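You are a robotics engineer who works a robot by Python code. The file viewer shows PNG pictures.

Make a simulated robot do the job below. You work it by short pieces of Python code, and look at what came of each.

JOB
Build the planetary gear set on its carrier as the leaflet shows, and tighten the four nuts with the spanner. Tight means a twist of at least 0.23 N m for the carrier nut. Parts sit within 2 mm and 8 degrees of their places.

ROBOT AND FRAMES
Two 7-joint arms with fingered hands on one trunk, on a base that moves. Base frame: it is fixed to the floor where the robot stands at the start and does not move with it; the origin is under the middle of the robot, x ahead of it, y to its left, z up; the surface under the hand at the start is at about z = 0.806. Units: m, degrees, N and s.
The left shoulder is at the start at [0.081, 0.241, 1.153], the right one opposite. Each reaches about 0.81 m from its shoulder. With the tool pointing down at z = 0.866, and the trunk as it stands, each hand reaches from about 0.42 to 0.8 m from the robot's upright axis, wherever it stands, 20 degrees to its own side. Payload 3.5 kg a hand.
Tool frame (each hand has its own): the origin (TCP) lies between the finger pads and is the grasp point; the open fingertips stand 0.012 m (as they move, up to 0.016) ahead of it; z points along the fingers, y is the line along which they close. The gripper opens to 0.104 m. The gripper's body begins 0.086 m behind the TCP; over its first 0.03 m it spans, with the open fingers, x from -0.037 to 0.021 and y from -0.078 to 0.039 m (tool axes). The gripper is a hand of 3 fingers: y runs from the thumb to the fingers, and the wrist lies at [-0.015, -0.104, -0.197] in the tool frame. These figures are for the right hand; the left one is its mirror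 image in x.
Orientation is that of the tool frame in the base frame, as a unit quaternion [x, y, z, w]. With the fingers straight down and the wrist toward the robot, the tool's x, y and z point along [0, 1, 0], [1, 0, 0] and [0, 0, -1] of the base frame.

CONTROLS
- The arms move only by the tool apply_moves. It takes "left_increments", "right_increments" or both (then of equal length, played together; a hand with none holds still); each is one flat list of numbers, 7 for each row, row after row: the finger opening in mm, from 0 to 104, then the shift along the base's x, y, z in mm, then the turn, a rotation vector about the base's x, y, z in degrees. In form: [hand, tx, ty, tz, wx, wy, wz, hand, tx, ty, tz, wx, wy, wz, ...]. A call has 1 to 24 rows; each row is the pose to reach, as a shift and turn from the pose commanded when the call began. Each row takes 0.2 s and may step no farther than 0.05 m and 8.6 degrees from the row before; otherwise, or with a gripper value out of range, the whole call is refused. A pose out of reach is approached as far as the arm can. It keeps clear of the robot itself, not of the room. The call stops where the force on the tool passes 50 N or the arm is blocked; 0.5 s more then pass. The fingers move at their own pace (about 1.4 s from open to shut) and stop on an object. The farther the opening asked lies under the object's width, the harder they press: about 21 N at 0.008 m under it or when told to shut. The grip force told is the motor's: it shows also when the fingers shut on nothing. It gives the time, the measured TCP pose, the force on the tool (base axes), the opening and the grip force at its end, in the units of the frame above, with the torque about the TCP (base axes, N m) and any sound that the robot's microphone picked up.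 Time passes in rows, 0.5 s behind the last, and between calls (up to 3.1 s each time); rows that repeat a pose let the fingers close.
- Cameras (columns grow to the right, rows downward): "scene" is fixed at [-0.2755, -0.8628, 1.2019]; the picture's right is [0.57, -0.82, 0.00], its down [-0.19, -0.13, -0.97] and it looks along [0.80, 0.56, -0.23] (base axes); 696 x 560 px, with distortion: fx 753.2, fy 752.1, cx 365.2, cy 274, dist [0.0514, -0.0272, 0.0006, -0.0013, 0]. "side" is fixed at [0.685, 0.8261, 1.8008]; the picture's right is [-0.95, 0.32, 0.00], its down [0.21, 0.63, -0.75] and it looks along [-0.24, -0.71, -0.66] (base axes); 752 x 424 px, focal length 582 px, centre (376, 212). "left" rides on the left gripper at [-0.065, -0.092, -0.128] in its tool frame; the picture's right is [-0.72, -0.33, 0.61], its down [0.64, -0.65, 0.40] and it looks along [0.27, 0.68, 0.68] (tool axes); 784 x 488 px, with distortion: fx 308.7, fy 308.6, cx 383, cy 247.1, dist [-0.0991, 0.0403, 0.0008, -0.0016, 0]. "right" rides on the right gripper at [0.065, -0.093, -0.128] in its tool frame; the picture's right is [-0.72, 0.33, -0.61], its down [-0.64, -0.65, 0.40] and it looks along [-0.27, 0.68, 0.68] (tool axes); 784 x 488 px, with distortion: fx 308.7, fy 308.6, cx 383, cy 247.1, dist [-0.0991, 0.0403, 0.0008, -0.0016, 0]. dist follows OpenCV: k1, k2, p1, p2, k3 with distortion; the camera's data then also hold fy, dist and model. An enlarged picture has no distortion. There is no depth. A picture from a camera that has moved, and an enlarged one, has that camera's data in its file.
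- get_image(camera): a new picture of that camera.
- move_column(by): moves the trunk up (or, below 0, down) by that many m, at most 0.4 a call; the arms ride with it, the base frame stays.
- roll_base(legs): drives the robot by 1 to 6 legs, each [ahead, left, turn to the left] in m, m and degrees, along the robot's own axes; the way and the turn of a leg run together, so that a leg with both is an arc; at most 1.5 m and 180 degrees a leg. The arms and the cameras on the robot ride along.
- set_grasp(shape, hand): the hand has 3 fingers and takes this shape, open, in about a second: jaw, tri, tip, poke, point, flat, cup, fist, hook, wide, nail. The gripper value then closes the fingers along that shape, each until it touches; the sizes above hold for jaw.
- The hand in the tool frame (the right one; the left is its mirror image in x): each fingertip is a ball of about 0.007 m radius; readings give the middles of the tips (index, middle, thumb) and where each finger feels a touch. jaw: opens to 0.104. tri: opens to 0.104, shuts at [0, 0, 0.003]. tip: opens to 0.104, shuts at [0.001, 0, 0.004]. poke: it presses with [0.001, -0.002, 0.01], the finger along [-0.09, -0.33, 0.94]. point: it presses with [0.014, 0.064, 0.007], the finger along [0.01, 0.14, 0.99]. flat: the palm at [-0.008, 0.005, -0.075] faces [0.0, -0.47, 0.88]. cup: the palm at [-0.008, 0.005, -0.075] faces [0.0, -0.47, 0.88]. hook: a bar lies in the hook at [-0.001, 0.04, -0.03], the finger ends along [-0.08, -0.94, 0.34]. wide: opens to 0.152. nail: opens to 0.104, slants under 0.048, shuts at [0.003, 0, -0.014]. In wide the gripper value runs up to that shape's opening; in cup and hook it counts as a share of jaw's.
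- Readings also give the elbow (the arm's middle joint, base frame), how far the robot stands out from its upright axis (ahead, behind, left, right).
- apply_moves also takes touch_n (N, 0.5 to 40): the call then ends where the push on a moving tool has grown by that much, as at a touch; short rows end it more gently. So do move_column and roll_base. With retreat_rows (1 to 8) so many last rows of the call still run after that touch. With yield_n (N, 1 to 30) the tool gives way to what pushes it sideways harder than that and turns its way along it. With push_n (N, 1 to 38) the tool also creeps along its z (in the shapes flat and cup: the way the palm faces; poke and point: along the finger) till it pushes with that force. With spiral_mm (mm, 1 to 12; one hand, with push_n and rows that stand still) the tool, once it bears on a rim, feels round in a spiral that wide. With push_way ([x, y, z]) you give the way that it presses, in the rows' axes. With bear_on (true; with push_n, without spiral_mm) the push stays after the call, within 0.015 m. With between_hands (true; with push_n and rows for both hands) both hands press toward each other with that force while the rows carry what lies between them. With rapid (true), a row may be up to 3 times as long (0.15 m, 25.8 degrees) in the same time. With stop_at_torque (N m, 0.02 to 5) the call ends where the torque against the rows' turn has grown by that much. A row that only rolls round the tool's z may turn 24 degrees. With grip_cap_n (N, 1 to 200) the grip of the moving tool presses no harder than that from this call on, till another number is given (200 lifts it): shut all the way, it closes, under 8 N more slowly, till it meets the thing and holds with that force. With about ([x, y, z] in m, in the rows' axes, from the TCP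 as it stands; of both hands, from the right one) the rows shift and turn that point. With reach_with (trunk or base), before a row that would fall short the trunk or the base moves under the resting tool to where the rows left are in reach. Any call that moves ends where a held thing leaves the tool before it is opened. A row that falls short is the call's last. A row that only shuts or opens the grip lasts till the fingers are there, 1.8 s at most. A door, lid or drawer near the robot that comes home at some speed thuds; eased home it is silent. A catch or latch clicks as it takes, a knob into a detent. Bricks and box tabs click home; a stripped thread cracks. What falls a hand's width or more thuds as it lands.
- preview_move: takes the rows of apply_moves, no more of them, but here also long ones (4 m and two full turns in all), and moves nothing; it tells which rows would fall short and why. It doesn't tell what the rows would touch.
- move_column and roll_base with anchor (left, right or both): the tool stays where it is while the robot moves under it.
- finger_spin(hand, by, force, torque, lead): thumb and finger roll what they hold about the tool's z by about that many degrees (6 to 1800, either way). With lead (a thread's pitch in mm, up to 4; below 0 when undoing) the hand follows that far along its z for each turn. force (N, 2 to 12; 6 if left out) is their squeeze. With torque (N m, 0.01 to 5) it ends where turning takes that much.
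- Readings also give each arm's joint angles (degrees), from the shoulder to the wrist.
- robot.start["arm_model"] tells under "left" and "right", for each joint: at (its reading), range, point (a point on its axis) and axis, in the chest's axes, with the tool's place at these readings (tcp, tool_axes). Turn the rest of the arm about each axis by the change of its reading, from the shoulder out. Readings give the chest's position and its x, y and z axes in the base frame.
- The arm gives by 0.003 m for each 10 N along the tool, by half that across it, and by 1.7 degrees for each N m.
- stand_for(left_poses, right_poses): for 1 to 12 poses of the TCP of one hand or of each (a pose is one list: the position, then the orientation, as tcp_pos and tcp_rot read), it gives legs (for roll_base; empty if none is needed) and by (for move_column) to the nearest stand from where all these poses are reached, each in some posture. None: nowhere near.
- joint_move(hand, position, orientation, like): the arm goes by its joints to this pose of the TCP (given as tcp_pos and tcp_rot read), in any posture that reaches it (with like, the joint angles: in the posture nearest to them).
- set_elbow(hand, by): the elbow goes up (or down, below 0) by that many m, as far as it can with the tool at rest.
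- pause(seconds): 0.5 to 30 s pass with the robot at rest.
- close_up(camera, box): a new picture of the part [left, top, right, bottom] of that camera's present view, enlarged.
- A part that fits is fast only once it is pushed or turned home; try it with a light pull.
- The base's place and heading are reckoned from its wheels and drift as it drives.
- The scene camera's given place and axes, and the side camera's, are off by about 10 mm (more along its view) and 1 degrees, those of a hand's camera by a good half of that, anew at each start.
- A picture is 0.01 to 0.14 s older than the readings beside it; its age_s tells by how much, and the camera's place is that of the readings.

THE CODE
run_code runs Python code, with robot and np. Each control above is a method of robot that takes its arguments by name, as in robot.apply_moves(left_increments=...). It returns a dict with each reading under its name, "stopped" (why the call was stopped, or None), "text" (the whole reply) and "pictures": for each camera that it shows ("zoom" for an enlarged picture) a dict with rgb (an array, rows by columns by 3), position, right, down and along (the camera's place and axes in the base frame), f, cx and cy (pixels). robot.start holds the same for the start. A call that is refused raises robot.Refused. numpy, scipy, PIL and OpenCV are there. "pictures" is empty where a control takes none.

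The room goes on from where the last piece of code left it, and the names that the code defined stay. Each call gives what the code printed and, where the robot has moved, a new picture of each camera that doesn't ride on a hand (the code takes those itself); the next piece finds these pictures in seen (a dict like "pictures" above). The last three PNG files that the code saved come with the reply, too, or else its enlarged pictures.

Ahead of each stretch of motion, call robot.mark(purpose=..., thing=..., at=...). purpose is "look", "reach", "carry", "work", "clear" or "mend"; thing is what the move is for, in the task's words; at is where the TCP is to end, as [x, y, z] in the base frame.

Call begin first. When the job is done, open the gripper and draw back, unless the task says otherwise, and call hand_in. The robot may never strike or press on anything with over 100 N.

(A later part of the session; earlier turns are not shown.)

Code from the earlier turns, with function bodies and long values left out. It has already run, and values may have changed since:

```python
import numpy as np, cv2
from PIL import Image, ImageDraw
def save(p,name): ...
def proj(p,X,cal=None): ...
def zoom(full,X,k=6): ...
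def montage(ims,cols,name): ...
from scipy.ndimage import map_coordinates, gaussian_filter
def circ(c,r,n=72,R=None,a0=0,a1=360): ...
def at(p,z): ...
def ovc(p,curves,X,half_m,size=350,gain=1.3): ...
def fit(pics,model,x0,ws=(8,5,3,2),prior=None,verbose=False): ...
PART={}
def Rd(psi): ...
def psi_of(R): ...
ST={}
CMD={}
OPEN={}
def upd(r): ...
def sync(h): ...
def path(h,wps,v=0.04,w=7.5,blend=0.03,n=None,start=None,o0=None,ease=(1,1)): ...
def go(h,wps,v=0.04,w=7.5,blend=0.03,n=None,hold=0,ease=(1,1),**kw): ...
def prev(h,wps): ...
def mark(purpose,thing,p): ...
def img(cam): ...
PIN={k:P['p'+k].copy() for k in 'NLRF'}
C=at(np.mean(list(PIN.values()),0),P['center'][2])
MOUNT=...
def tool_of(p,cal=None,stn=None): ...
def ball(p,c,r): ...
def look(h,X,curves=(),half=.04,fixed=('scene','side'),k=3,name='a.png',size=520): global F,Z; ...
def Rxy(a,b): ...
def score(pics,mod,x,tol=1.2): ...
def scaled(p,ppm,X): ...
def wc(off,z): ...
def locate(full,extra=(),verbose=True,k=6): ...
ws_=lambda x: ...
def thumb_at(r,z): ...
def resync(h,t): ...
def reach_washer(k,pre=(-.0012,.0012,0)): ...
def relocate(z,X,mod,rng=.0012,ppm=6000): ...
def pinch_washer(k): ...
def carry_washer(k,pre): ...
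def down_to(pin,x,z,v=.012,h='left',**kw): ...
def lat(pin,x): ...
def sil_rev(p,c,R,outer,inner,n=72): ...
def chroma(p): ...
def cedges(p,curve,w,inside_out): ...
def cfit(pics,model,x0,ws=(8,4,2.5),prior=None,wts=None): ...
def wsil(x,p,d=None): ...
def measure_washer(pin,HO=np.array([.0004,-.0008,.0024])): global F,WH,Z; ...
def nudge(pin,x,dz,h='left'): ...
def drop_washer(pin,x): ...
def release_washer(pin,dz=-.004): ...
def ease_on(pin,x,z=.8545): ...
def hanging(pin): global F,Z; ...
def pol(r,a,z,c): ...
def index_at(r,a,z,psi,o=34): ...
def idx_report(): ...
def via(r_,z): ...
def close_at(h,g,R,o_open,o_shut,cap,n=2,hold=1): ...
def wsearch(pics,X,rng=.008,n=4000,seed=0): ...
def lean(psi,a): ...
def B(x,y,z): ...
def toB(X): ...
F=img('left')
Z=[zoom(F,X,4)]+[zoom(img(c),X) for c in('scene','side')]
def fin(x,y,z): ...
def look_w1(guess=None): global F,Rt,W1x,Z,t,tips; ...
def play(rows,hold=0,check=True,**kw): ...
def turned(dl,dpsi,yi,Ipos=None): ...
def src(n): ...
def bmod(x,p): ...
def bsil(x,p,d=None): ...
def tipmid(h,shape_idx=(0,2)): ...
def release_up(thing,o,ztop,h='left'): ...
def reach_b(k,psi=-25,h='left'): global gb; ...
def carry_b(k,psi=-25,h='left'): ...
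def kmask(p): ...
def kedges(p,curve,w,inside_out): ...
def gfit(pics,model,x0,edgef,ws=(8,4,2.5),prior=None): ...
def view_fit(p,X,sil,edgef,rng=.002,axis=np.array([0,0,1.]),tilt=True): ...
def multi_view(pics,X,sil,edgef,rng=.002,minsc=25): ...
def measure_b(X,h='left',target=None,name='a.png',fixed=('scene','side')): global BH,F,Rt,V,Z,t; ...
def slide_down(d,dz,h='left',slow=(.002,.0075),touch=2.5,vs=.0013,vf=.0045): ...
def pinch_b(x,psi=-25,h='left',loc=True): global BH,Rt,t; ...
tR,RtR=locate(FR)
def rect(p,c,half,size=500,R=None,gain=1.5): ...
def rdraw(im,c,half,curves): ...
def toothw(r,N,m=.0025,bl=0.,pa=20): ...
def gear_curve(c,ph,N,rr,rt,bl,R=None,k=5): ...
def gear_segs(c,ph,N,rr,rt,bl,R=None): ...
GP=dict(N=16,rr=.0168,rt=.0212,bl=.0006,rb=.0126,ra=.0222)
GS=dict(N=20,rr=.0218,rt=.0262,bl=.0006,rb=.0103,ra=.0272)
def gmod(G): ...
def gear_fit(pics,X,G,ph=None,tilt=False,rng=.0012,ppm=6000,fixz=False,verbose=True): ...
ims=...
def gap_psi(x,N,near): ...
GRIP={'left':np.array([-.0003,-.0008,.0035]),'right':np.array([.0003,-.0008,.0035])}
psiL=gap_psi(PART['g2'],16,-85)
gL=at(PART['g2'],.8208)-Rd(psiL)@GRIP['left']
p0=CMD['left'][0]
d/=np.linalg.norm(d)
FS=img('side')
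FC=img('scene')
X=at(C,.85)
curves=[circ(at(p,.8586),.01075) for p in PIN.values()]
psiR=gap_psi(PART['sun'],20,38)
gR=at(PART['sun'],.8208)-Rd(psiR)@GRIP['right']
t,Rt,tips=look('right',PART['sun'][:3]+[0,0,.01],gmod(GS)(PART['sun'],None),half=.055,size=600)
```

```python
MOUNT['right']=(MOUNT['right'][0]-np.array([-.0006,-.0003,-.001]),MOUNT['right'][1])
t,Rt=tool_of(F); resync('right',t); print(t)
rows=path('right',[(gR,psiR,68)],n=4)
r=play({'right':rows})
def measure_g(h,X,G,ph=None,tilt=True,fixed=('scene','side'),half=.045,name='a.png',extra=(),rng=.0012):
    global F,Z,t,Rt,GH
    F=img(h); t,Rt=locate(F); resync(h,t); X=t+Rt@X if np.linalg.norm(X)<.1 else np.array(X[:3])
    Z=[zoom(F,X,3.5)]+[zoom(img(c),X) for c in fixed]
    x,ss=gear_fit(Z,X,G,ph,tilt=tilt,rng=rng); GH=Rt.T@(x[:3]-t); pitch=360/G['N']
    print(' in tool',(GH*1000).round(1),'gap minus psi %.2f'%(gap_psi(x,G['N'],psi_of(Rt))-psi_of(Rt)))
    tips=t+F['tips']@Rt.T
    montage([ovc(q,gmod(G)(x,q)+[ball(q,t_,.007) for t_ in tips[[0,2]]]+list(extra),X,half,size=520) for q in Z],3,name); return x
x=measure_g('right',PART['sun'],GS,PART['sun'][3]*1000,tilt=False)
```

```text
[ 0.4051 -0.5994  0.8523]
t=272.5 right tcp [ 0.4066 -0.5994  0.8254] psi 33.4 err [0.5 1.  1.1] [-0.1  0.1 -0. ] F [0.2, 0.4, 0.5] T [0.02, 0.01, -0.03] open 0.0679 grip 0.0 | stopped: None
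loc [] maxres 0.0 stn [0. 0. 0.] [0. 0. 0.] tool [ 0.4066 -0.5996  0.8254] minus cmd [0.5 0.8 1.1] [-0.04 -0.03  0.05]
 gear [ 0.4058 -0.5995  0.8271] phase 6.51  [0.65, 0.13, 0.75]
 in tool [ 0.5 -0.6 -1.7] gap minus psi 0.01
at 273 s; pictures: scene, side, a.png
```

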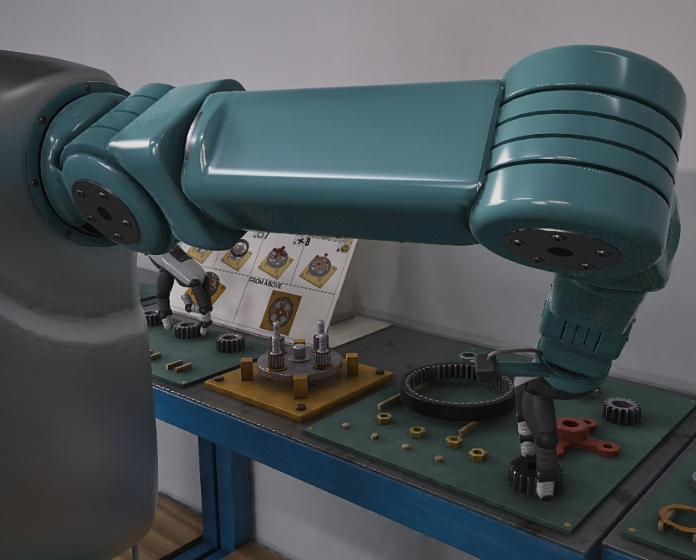

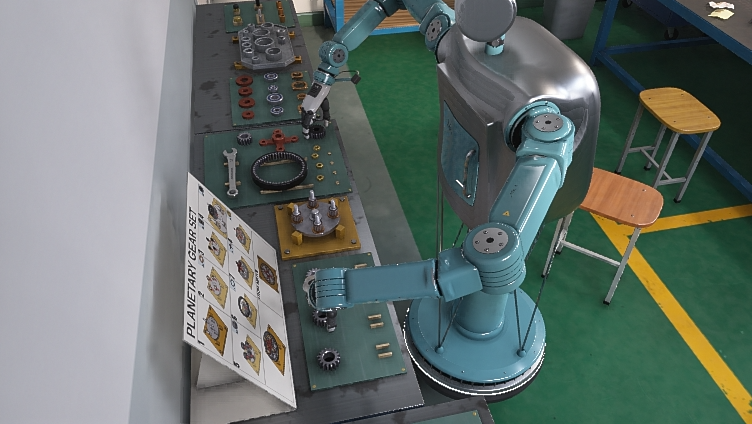

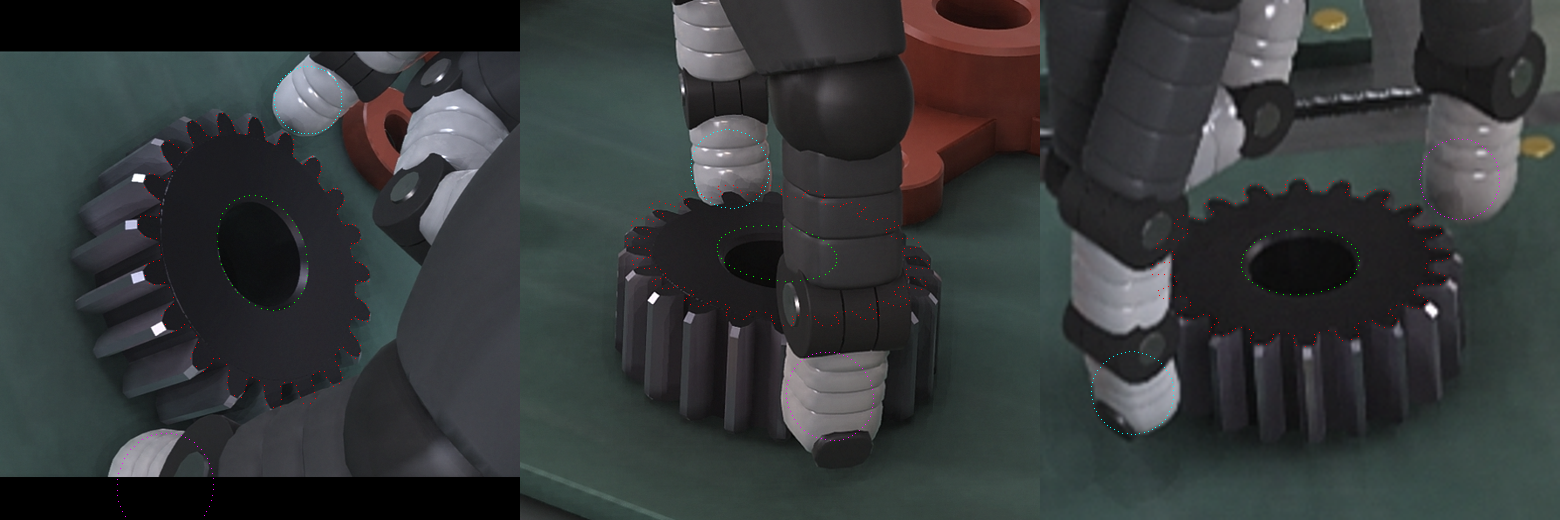

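```python
r=play({'right':np.array([[38,0,0,0,0,0,0.]])},hold=1,grip_cap_n=14); print(ST['right_fingertips'],r.get('right_touch'))
x=measure_g('right',PART['sun'],GS,PART['sun'][3]*1000,tilt=True)
x2,_=gear_fit(Z[1:],PART['sun'][:3],GS,PART['sun'][3]*1000)
```

```text
t=274.0 right tcp [ 0.4067 -0.5996  0.8254] psi 33.4 err [0.1 0.  0. ] [-0.1  0.1 -0. ] F [0.7, -0.6, 0.2] T [0.0, -0.01, -0.02] open 0.0461 grip 13.9 | stopped: None
[[0.0008, 0.0292, 0.0043], [-0.0085, -0.0041, -0.0542], [0.0006, -0.0324, 0.0029]] [[0.0009, 0.0259, 0.0038], None, [-0.0001, -0.0287, 0.0028]]
loc [] maxres 0.0 stn [0. 0. 0.] [0. 0. 0.] tool [ 0.4066 -0.5997  0.8253] minus cmd [ 0.  -0.1 -0. ] [-0.07 -0.01  0.03]
 gear [ 0.4051 -0.5998  0.8272] phase 6.79 ('tilt', array([-0.1,  0. ])) [0.56, 0.17, 0.7]
 in tool [ 0.8 -1.4 -1.8] gap minus psi 0.31
 gear [ 0.4044 -0.6008  0.8262] phase 6.85  [0.5, 0.69]
at 274 s; pictures: scene, side, a.png
```

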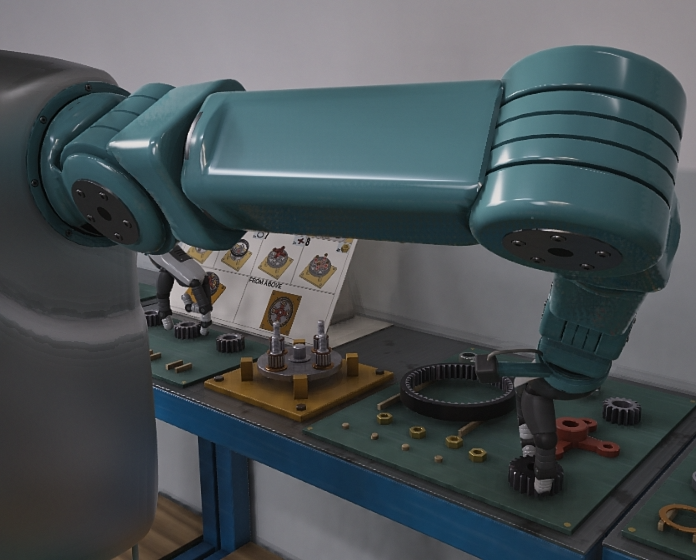

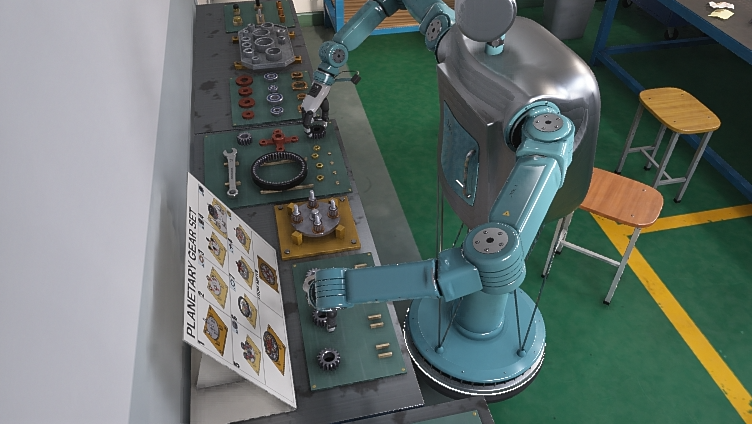

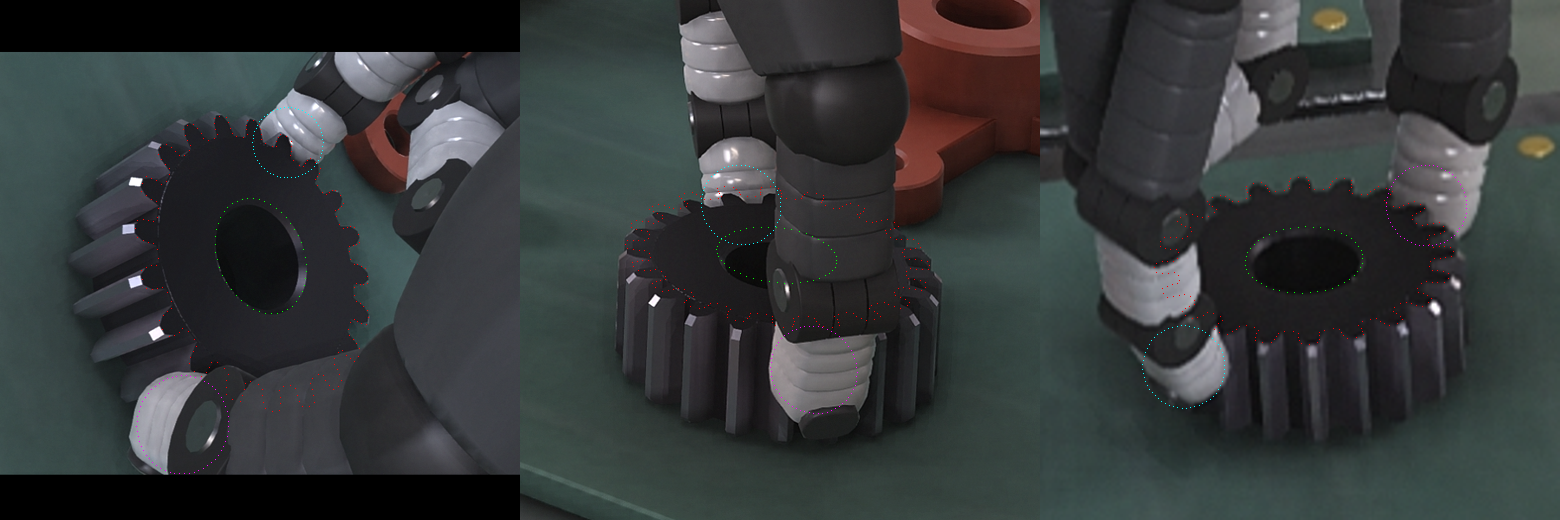

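```python
resync('right',t-[.0007,.001,.001])
def carry_g(h,thing,tgt,psi,zbot,GHo,ztravel=.922,v=.036):
    g=at(tgt,zbot+.02)-Rd(psi)@GHo; p0=CMD[h][0]
    mark('carry',thing,at(g,g[2]+.8392-zbot))
    d=at(g,0)-at(p0,0); d/=np.linalg.norm(d)
    rows=path(h,[(at(p0,.86),None,None),(at(p0,ztravel)+d*.05,None,None),(at(g,ztravel),psi,None),(at(g,.905),psi,None)],v=v,blend=.035)
    more=np.repeat(rows[-1:],4,0); more[:,3]+=(g[2]-.905)*1000*np.array([.2,.55,.85,1])
    r=play({h:np.vstack([rows,more])}); print(ST[h+'_fingertips'],r.get(h+'_touch')); return r
GHs=GH.copy()
r=carry_g('right','sun gear',C,39.6,.8615,GHs)
x=measure_g('right',GHs,GS,39.9-9,extra=[circ(at(C,.8572),.0075)])
def bot_of(x): return x[:3]-Rxy(x[4]*10,x[5]*10)[:,2]*.02
print('C minus bottom',((C-bot_of(x))*1000).round(2),bot_of(x)[2]); x2,_=gear_fit(Z[1:],x[:3],GS,x[3]*1000,tilt=True)
```

```text
t=278.6 right tcp [ 0.5018 -0.2109  0.8792] psi 39.7 err [ 1.4  0.4 -0.5] [0.3 0.  0.1] F [0.3, -0.2, -3.3] T [-0.04, -0.04, -0.04] open 0.0455 grip 13.9 | stopped: None
[[0.0008, 0.0292, 0.0043], [-0.0091, -0.0028, -0.0598], [0.0011, -0.0324, 0.0028]] [[0.0006, 0.0256, 0.0048], None, [0.0011, -0.0281, 0.0033]]
loc ['dL_nr', 'dL_fr', 'N', 'L'] maxres 1.5 stn [-2.1  0.2 -0.7] [ 0.18 -0.12 -0.07] tool [ 0.5005 -0.2105  0.8788] minus cmd [ 0.1  0.8 -0.9] [ 0.31 -0.06 -0.02]
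 gear [ 0.4986 -0.2107  0.8805] phase 12.73 ('tilt', array([0.5, 0.2])) [0.52, 0.65, 0.62]
 in tool [ 1.1 -1.6 -1.7] gap minus psi 0.15
C minus bottom [ 0.3  -1.01 -3.28] 0.8604800052908048
 gear [ 0.4989 -0.2106  0.8805] phase 12.72 ('tilt', array([0.7, 0. ])) [0.66, 0.66]
at 279 s; pictures: scene, side, a.png
```

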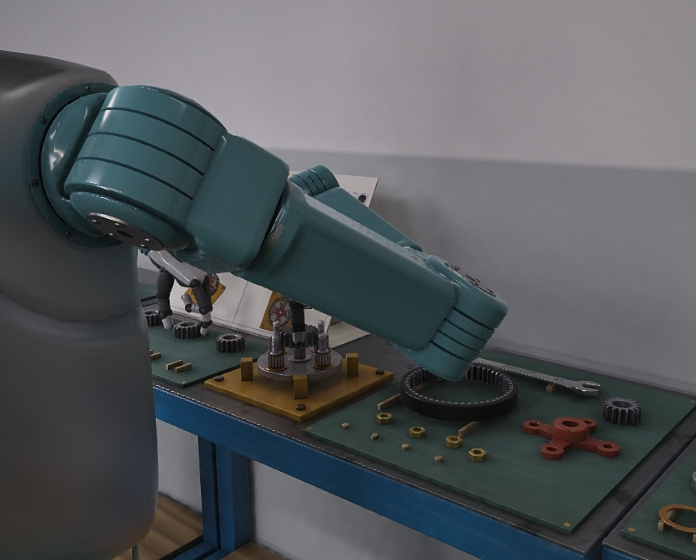

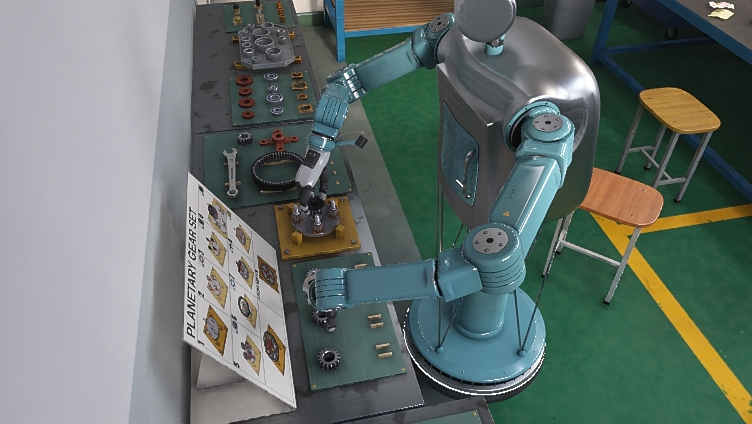

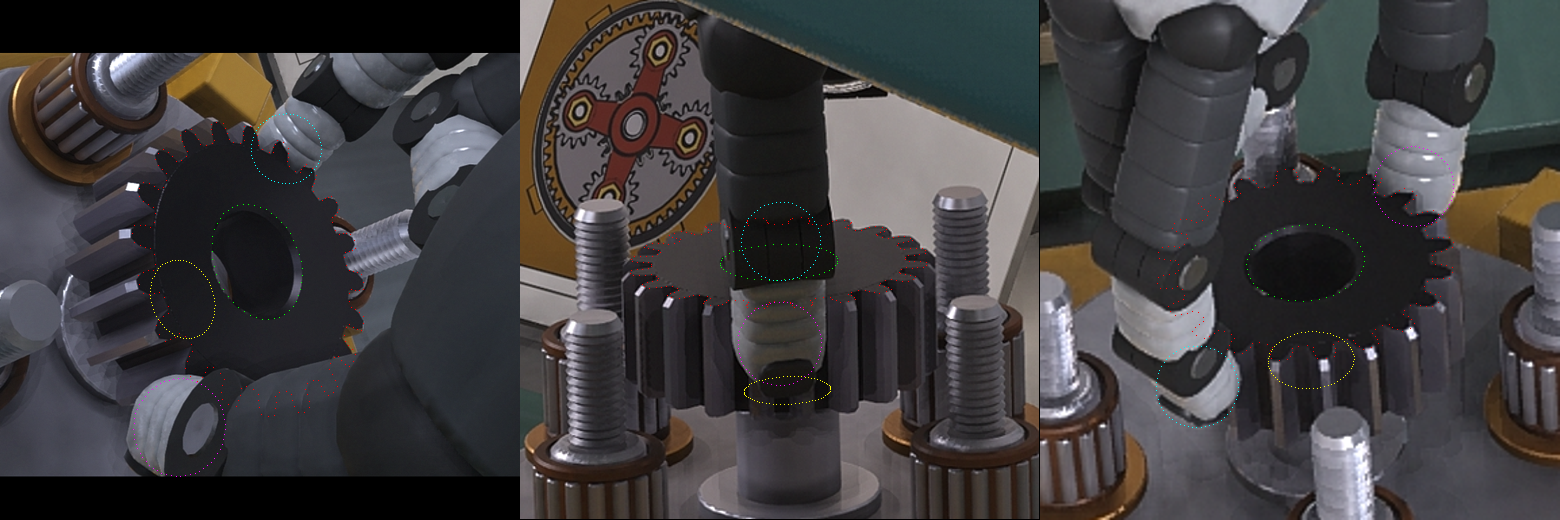

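```python
print(ST['right_elbow'],ST['right_joint angles'])
r=slide_down([.00015,-.0011],.8392-.8605,h='right',slow=(.0012,.008),touch=4); print(r.get('right_touch'))
x=measure_g('right',GHs,GS,39.9-9); print('C minus bottom',((C-bot_of(x))*1000).round(2),bot_of(x)[2])
```

```text
[0.3244, -0.5347, 0.9921] [64.9, 25.4, -61.8, 110.2, 43.3, -77.8, 31.3]
t=280.9 right tcp [ 0.5011 -0.2126  0.8586] psi 39.7 err [ 0.5 -1.   1.1] [0.3 0.  0.1] F [-0.5, 0.1, -1.9] T [-0.01, -0.02, -0.02] open 0.0455 grip 14.5 | stopped: None
[[0.0011, 0.026, 0.0043], None, [-0.0001, -0.0281, 0.0028]]
loc ['dL_nr', 'dL_fr', 'N', 'L'] maxres 2.2 stn [-1.2 -0.4 -1.5] [ 0.18  0.01 -0.08] tool [ 0.5    -0.2114  0.8584] minus cmd [-0.6  0.2  1. ] [ 0.35 -0.06  0.04]
 gear [ 0.4977 -0.2116  0.8607] phase 12.90 ('tilt', array([0.2, 0.2])) [0.51, 0.54, 0.39]
 in tool [ 1.4 -1.9 -2.3] gap minus psi 0.26
C minus bottom [ 1.24 -0.01 16.46] 0.8407419636773188
at 281 s; pictures: scene, side, a.png
```

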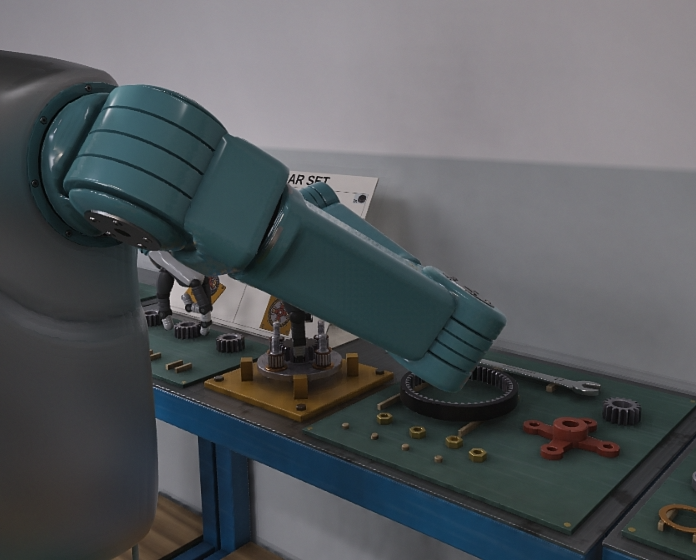

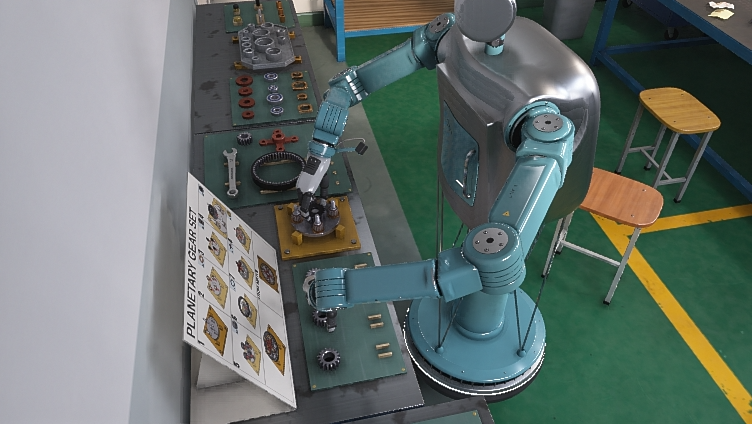

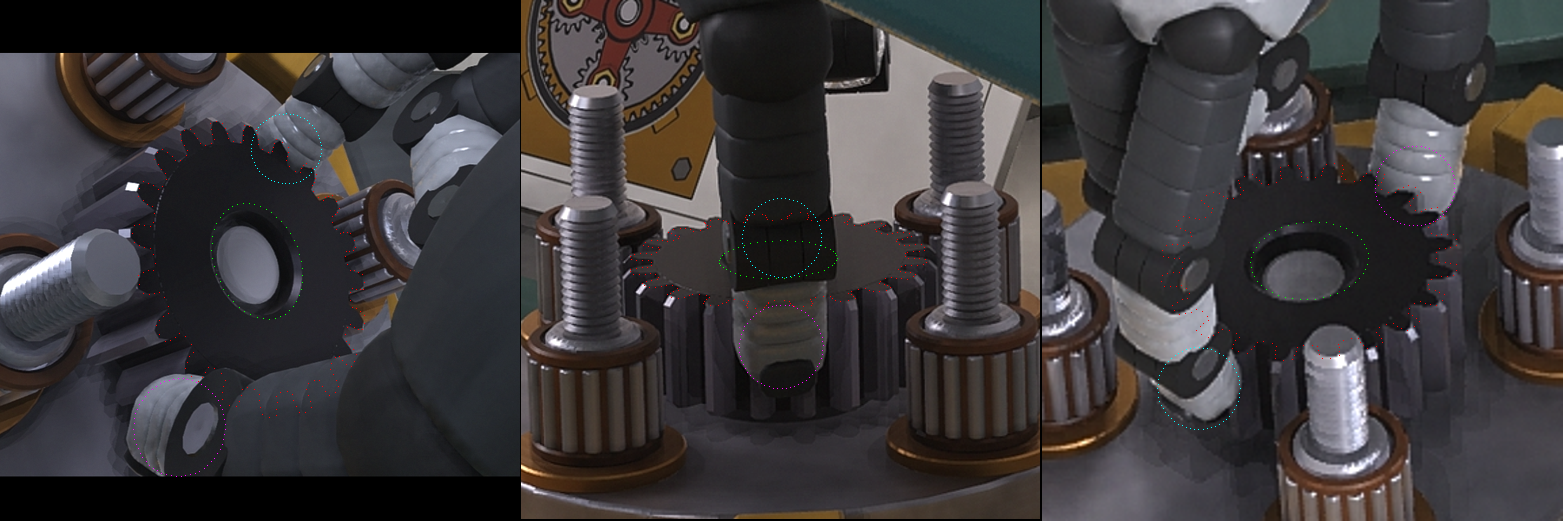

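```python
FS=img('side'); FC=img('scene')
X=np.array([.57,-.6,.816]); zc=zoom(FC,X,3); zs=zoom(FS,X,4)
def grid(im,c,half,step=.01):
    d=ImageDraw.Draw(im); size=im.size[0]
    for v in np.arange(np.ceil((c[0]-half)/step),(c[0]+half)/step)*step:
        y=(1-(v-c[0])/half)/2*size; d.line([0,y,6,y],fill=(255,255,0)); d.text((8,y-5),'%.0f'%(v*1000),fill=(255,255,0))
    for v in np.arange(np.ceil((c[1]-half)/step),(c[1]+half)/step)*step:
        x=(1-(v-c[1])/half)/2*size; d.line([x,0,x,6],fill=(255,255,0)); d.text((x-10,8),'%.0f'%(v*1000),fill=(255,255,0))
    return im
montage([grid(rect(z,X,.12,760),X,.12,.02) for z in(zc,zs)],2,'a.png')
save(zoom(FC,np.array([.519,-.596,.82]),5),'b.png')
```

```text
at 281 s; pictures: a.png, b.png
```

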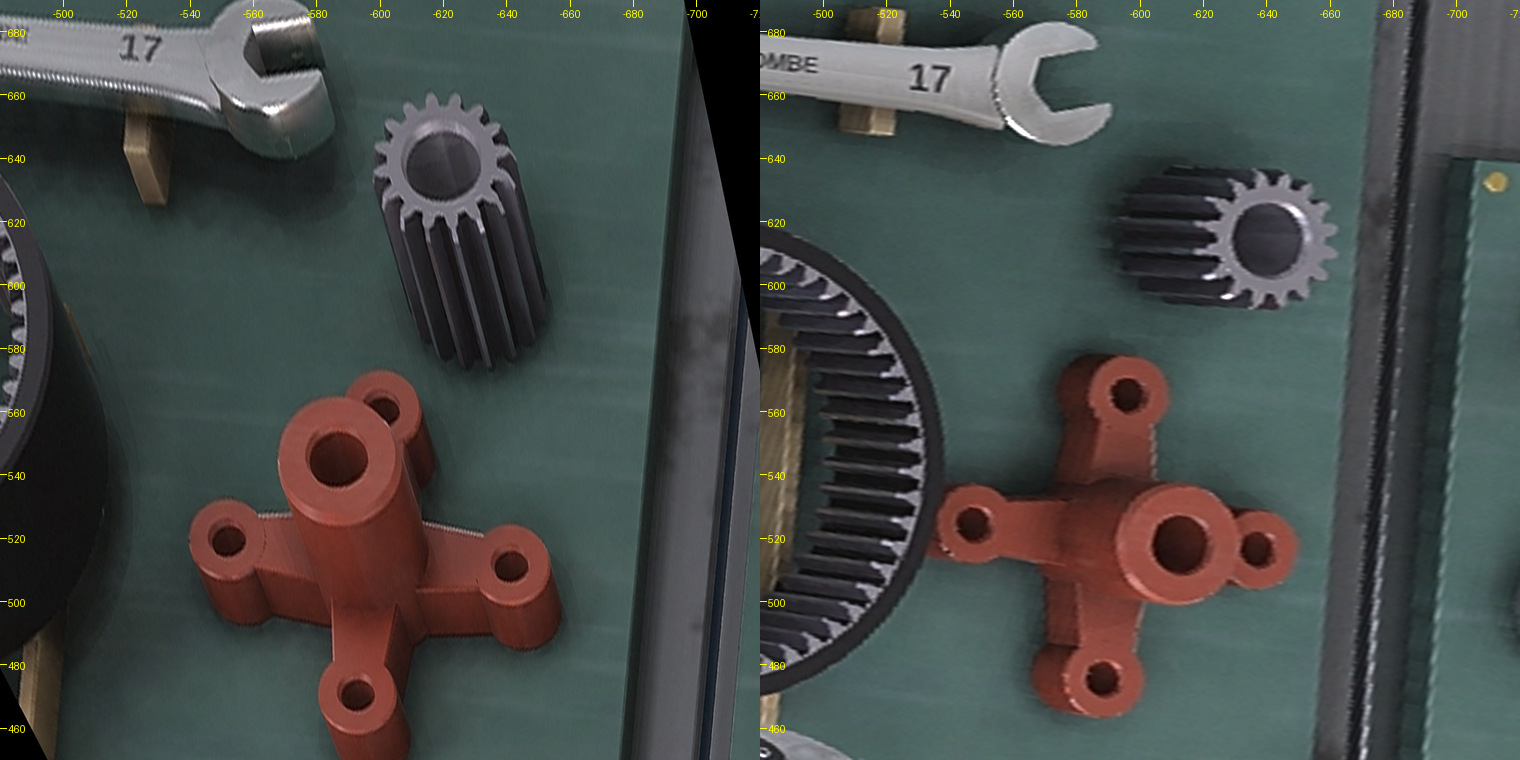

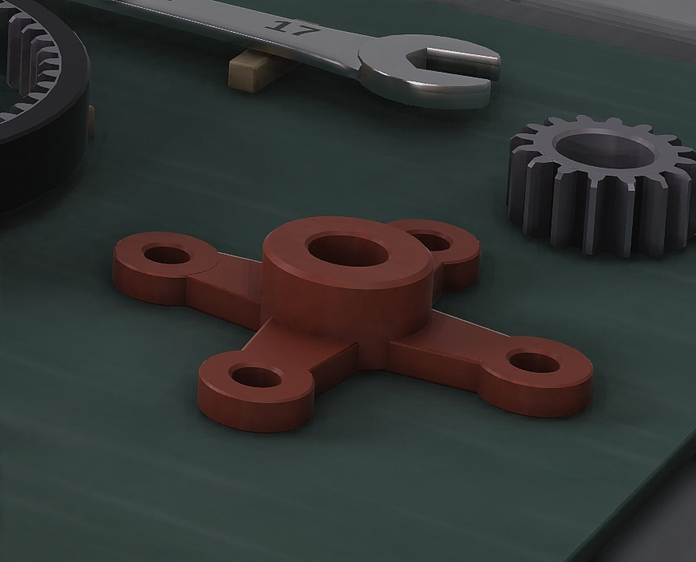

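```python
p0=CMD['right'][0]
mark('clear','sun gear',at(p0,.915))
r=play({'right':np.array([[OPEN['right'],0,0,-1.4,0,0,0],[62,0,0,-1.4,0,0,0]])})
psiR=gap_psi(PART['g4'],16,-5); gR=at(PART['g4'],.8208)-Rd(psiR)@GRIP['right']; p0=CMD['right'][0]
mark('reach','planet gear',gR)
d=at(gR,0)-at(p0,0); d/=np.linalg.norm(d)
r=go('right',[(at(p0,.915),None,None),(at(p0,.915)+d*.12,25,None),(at(gR,.885),psiR,58),(gR,psiR,58)],v=.04,blend=.03)
print(ST['right_elbow'],ST['right_joint angles'])
x=measure_g('right',PART['g4'],GP,PART['g4'][3]*1000,tilt=False)
FS=img('side'); FC=img('scene'); X=at(C,.8592); Zs=[zoom(f,X) for f in(FC,FS)]
xs,ss=gear_fit(Zs,X,GS,12.9); print('sun off',((xs[:3]-X)*1000).round(2))
montage([ovc(z,gmod(GS)(xs,z),X,.06,size=600) for z in Zs],2,'b.png')
```

```text
t=282.6 right tcp [ 0.5004 -0.2122  0.8577] psi 39.7 err [ 0.4 -0.8  0.7] [0.3 0.  0.1] F [0.3, -0.1, -0.5] T [-0.02, 0.04, -0.02] open 0.0637 grip 0.1 | stopped: None
t=286.4 right tcp [ 0.6152 -0.6266  0.8257] psi -1.8 err [-0.5 -0.1  1.4] [-0.2  0.  -0.2] F [0.4, -0.5, -0.4] T [-0.03, -0.03, 0.01] open 0.0595 grip 0.1 | stopped: None
[0.2317, -0.6649, 1.0292] [55.2, 55.4, -43.7, 76.4, 56.0, -54.7, 15.6]
loc [] maxres 0.0 stn [0. 0. 0.] [0. 0. 0.] tool [ 0.6161 -0.6277  0.8258] minus cmd [ 0.4 -1.2  1.5] [-0.11 -0.07 -0.09]
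 gear [ 0.6158 -0.627   0.826 ] phase 9.70  [0.73, 0.32, 0.58]
 in tool [ 0.7 -0.3 -0.2] gap minus psi 0.11
 gear [ 0.4988 -0.2114  0.8593] phase 12.50  [0.9, 0.69]
sun off [-0.06  0.15  0.08]
at 286 s; pictures: scene, side, a.png, b.png
```

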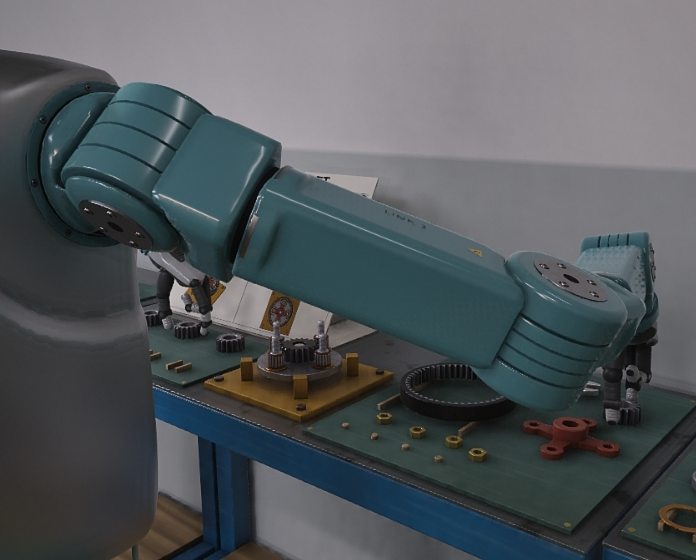

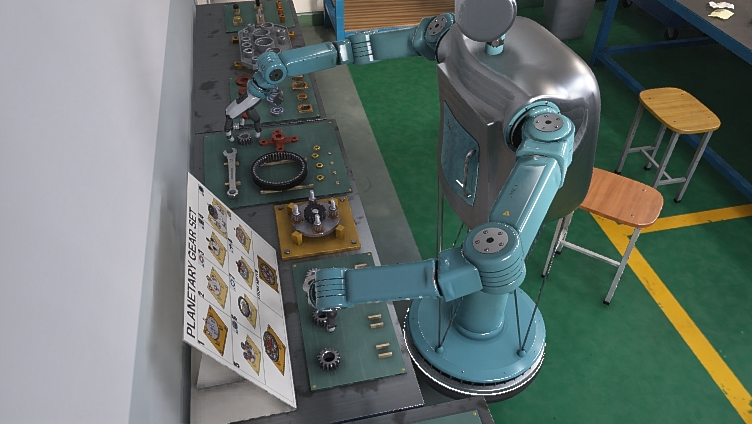

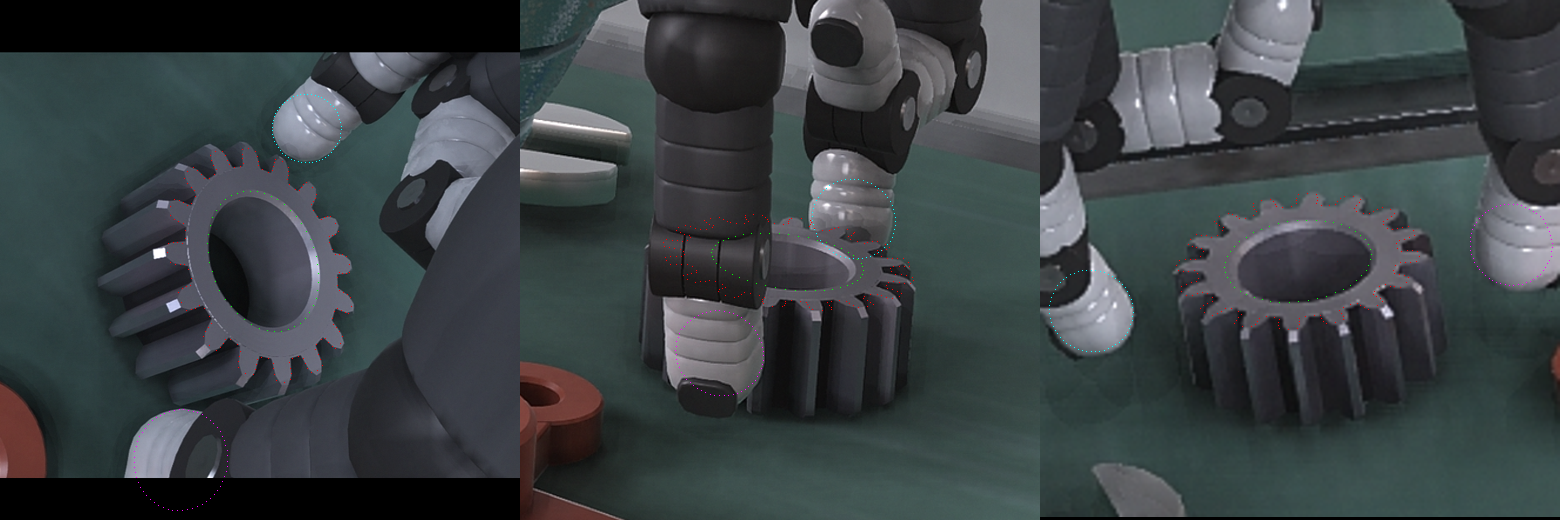

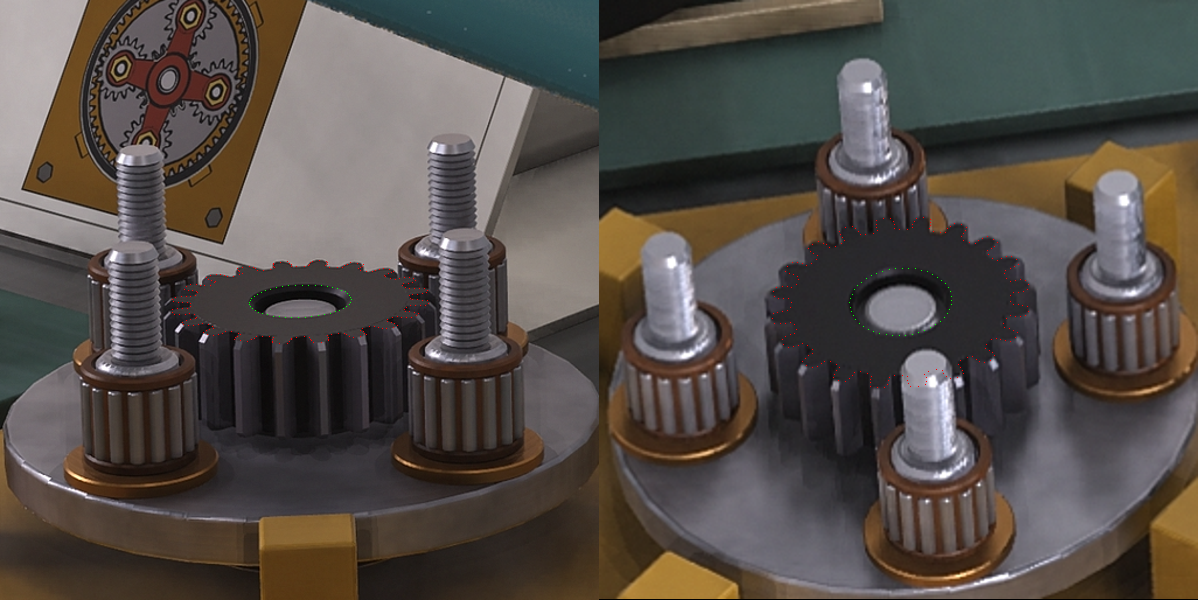

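```python
SUNPH=xs[3]*1000
AZ={k:np.degrees(np.arctan2(*(PIN[k]-C)[1::-1])) for k in PIN}; print(AZ)
def want_gap(k,near):
    ds=(SUNPH-AZ[k]+9)%18-9; g=AZ[k]-1.25*ds; return g+22.5*np.round((near-g)/22.5)
def pinch_g(h,x,psi,o_shut=30,cap=12,G=GP):
    g=at(x,.8208)-Rd(psi)@GRIP[h]; print('corr',((g-CMD[h][0])*1000).round(1))
    rows=path(h,[(g,psi,OPEN[h])],n=1); rows=np.vstack([rows,rows[-1:]]); rows[-1,0]=o_shut
    r=play({h:rows},hold=1,grip_cap_n=cap); print(ST[h+'_fingertips'],r.get(h+'_touch'))
    return measure_g(h,x,G,x[3]*1000)
mark('reach','planet gear',gL)
x=pinch_g('left',PART['g2'],psiL)
```

```text
{'N': np.float64(174.91786932527032), 'L': np.float64(84.88616249711443), 'R': np.float64(-95.04638938058552), 'F': np.float64(-4.995483612707717)}
corr [ 1.3 -0.7  1.8]
t=288.1 left tcp [0.5532 0.0735 0.8243] psi -78.9 err [1.4 0.1 0. ] [0.1 0.1 0.1] F [0.4, 0.1, -0.1] T [0.01, -0.03, 0.02] open 0.04 grip 8.2 | stopped: None
[[0.0005, 0.0261, 0.0042], [0.0094, -0.003, -0.0548], [0.0002, -0.0271, 0.003]] [[-0.0001, 0.0221, 0.0038], None, [-0.0003, -0.0215, 0.0029]]
loc ['dL_nr', 'dL_fr', 'L', 'F'] maxres 1.3 stn [-0.8 -1.  -0.3] [ 0.13  0.05 -0.01] tool [0.5521 0.074  0.8246] minus cmd [0.2 0.6 0.3] [0.26 0.23 0.03]
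 gear [0.5518 0.0747 0.8263] phase 0.24 ('tilt', array([-0.2,  0.1])) [0.69, 0.85, 0.57]
 in tool [-0.1 -0.6 -1.7] gap minus psi 0.41
at 288 s; pictures: scene, side, a.png
```

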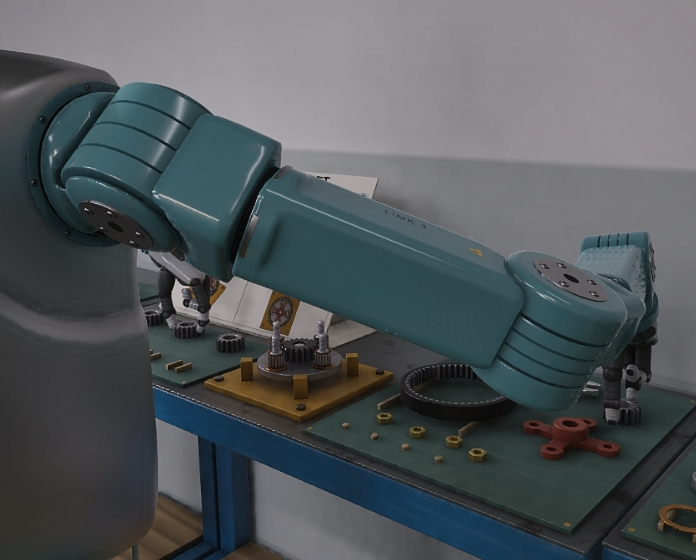

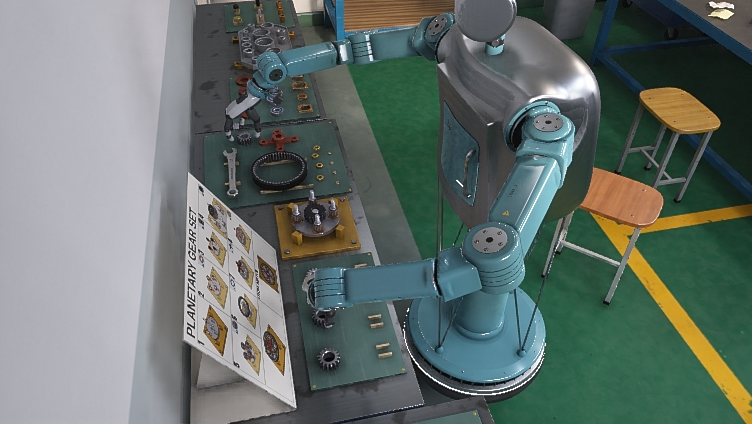

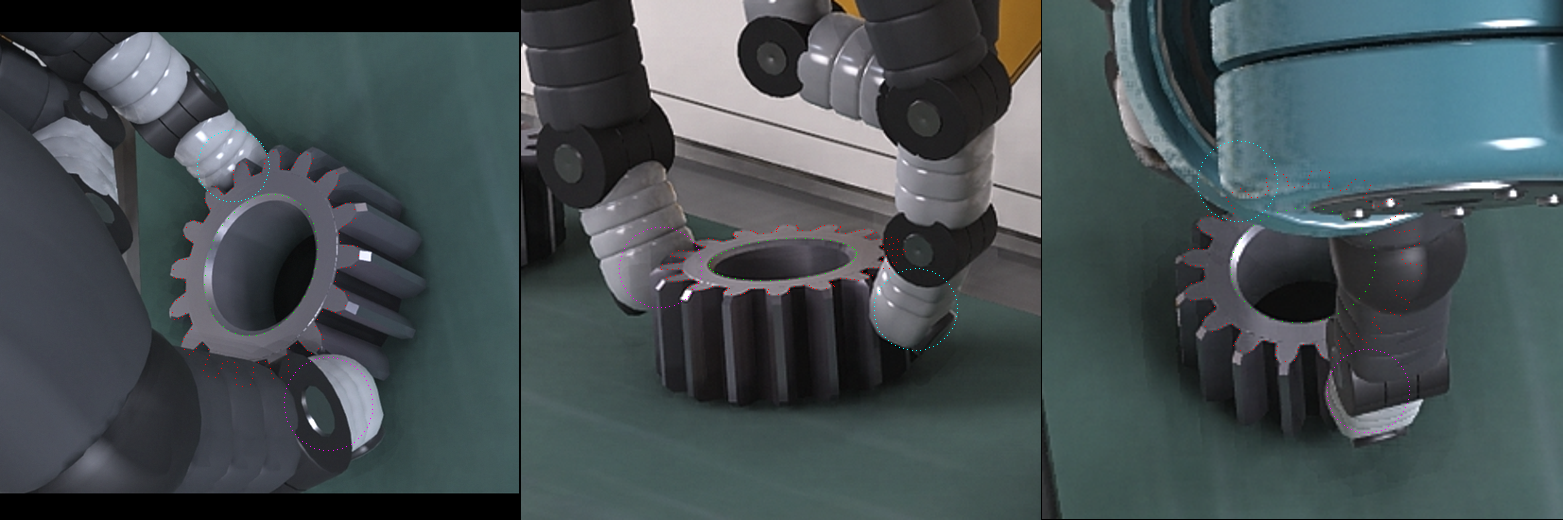

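```python
GHp=GH.copy(); dg=gap_psi(x,16,psi_of(Rt))-psi_of(Rt); k='F'; pin=PIN[k]; psi=want_gap(k,-95)-dg; print(psi)
r=carry_g('left','planet gear',pin,psi,.8635,GHp)
def check_g(h,k,GHo,ph):
    x=measure_g(h,GHo,GP,ph,extra=[circ(PIN[k],.004)]); b=bot_of(x); g=gap_psi(x,16,psi_of(Rt)); e=want_gap(k,g)-g
    print('pin minus bottom',((PIN[k]-b)*1000).round(2)[:2],'bottom z %.4f'%b[2],'turn wanted %.2f'%e); return x,b,e
x,b,e=check_g('left',k,GHp,psi+dg+11.25)
```

```text
-94.77336814346916
t=292.0 left tcp [ 0.545  -0.2166  0.8835] psi -94.7 err [ 1.3 -0.5  1.7] [-0.2  0.   0.1] F [-0.1, 0.1, -1.7] T [0.0, -0.02, 0.0] open 0.0376 grip 11.9 | stopped: None
[[-0.0001, 0.0248, 0.0041], [0.0086, -0.0018, -0.0593], [-0.0001, -0.0261, 0.0022]] [[0.0005, 0.0221, 0.0038], None, [0.0, -0.0223, 0.002]]
loc ['dR_nl', 'N', 'L', 'R', 'F'] maxres 1.3 stn [-0.4 -0.5 -1. ] [-0.15  0.09  0.01] tool [ 0.5436 -0.2168  0.8823] minus cmd [-0.1 -0.7  0.6] [-0.23  0.14  0.07]
 gear [ 0.5431 -0.2153  0.8855] phase 6.59 ('tilt', array([ 0.5, -0. ])) [0.51, 0.55, 0.49]
 in tool [-0.7 -1.5 -3.2] gap minus psi 0.04
pin minus bottom [ 0.56 -0.37] bottom z 0.8655 turn wanted 0.30
at 292 s; pictures: scene, side, a.png
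```

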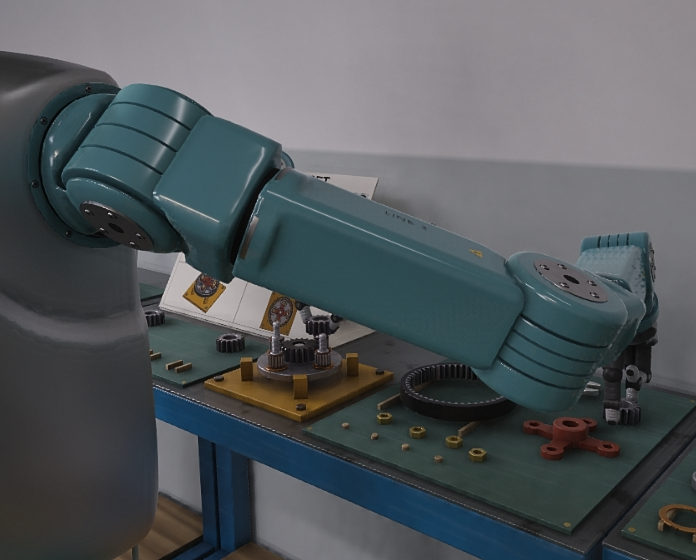

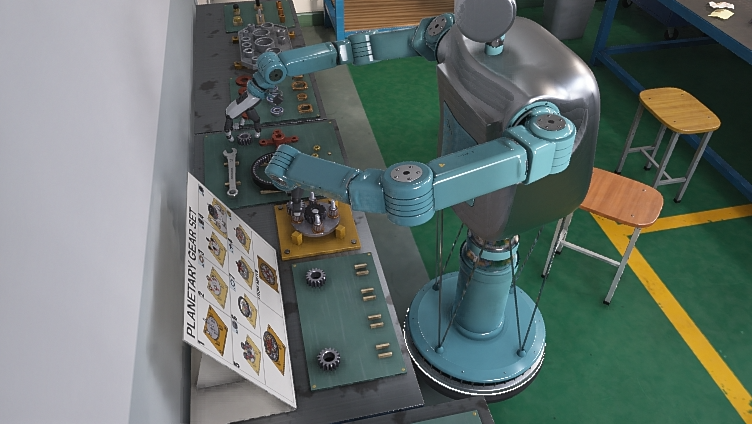

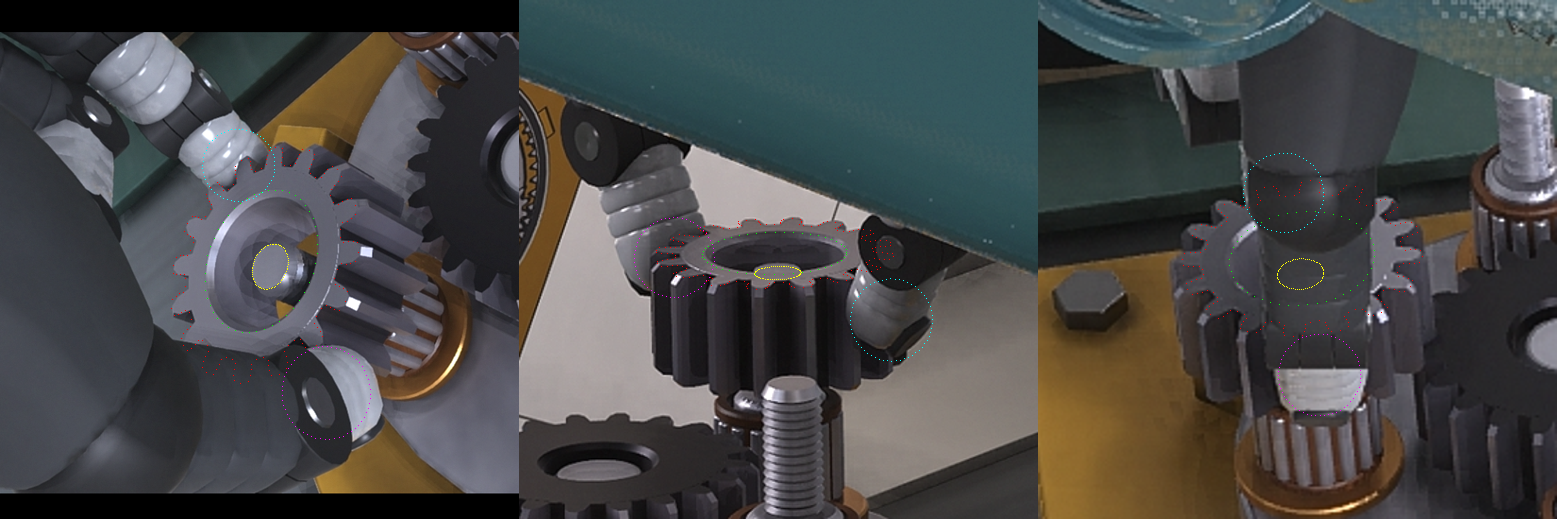

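```python
def slide_g(h,d,e,zb,zend=.8394,touch=3.5,zs0=.8617,zs1=.8555):
    zs=[min(zb-.0002,zs0)]
    while zs[-1]>zend+1e-6: zs.append(max(zend,zs[-1]-(.0013 if zs[-1]>zs1 else .0045)))
    r=play({h:np.array([[OPEN[h],d[0]*1000,d[1]*1000,(z-zb)*1000,0,0,e] for z in zs])},touch_n=touch); print(r.get(h+'_touch')); return r
r=slide_g('left',pin-b,e,b[2])
x,b,e=check_g('left',k,GH.copy(),x[3]*1000)
```

```text
t=294.3 left tcp [ 0.5453 -0.2173  0.8561] psi -94.7 err [ 1.1 -0.1 -0.1] [-0.2 -0.1 -0.2] F [-0.8, 0.5, 1.0] T [0.0, 0.03, 0.01] open 0.0375 grip 12.4 | stopped: None
[[-0.0004, 0.0218, 0.0035], None, [-0.0002, -0.0221, 0.0021]]
loc ['dR_nl', 'N', 'L', 'R', 'F'] maxres 1.4 stn [ 0.8 -0.7 -1. ] [-0.06  0.18  0.02] tool [ 0.5442 -0.2175  0.8564] minus cmd [-0.  -0.3  0.2] [-0.25  0.09 -0.22]
 gear [ 0.5437 -0.216   0.8592] phase 6.96 ('tilt', array([0.1, 0.1])) [0.57, 0.75, 0.61]
 in tool [-0.6 -1.5 -2.8] gap minus psi 0.40
pin minus bottom [-0.04  0.47] bottom z 0.8392 turn wanted -0.07
at 294 s; pictures: scene, side, a.png
```

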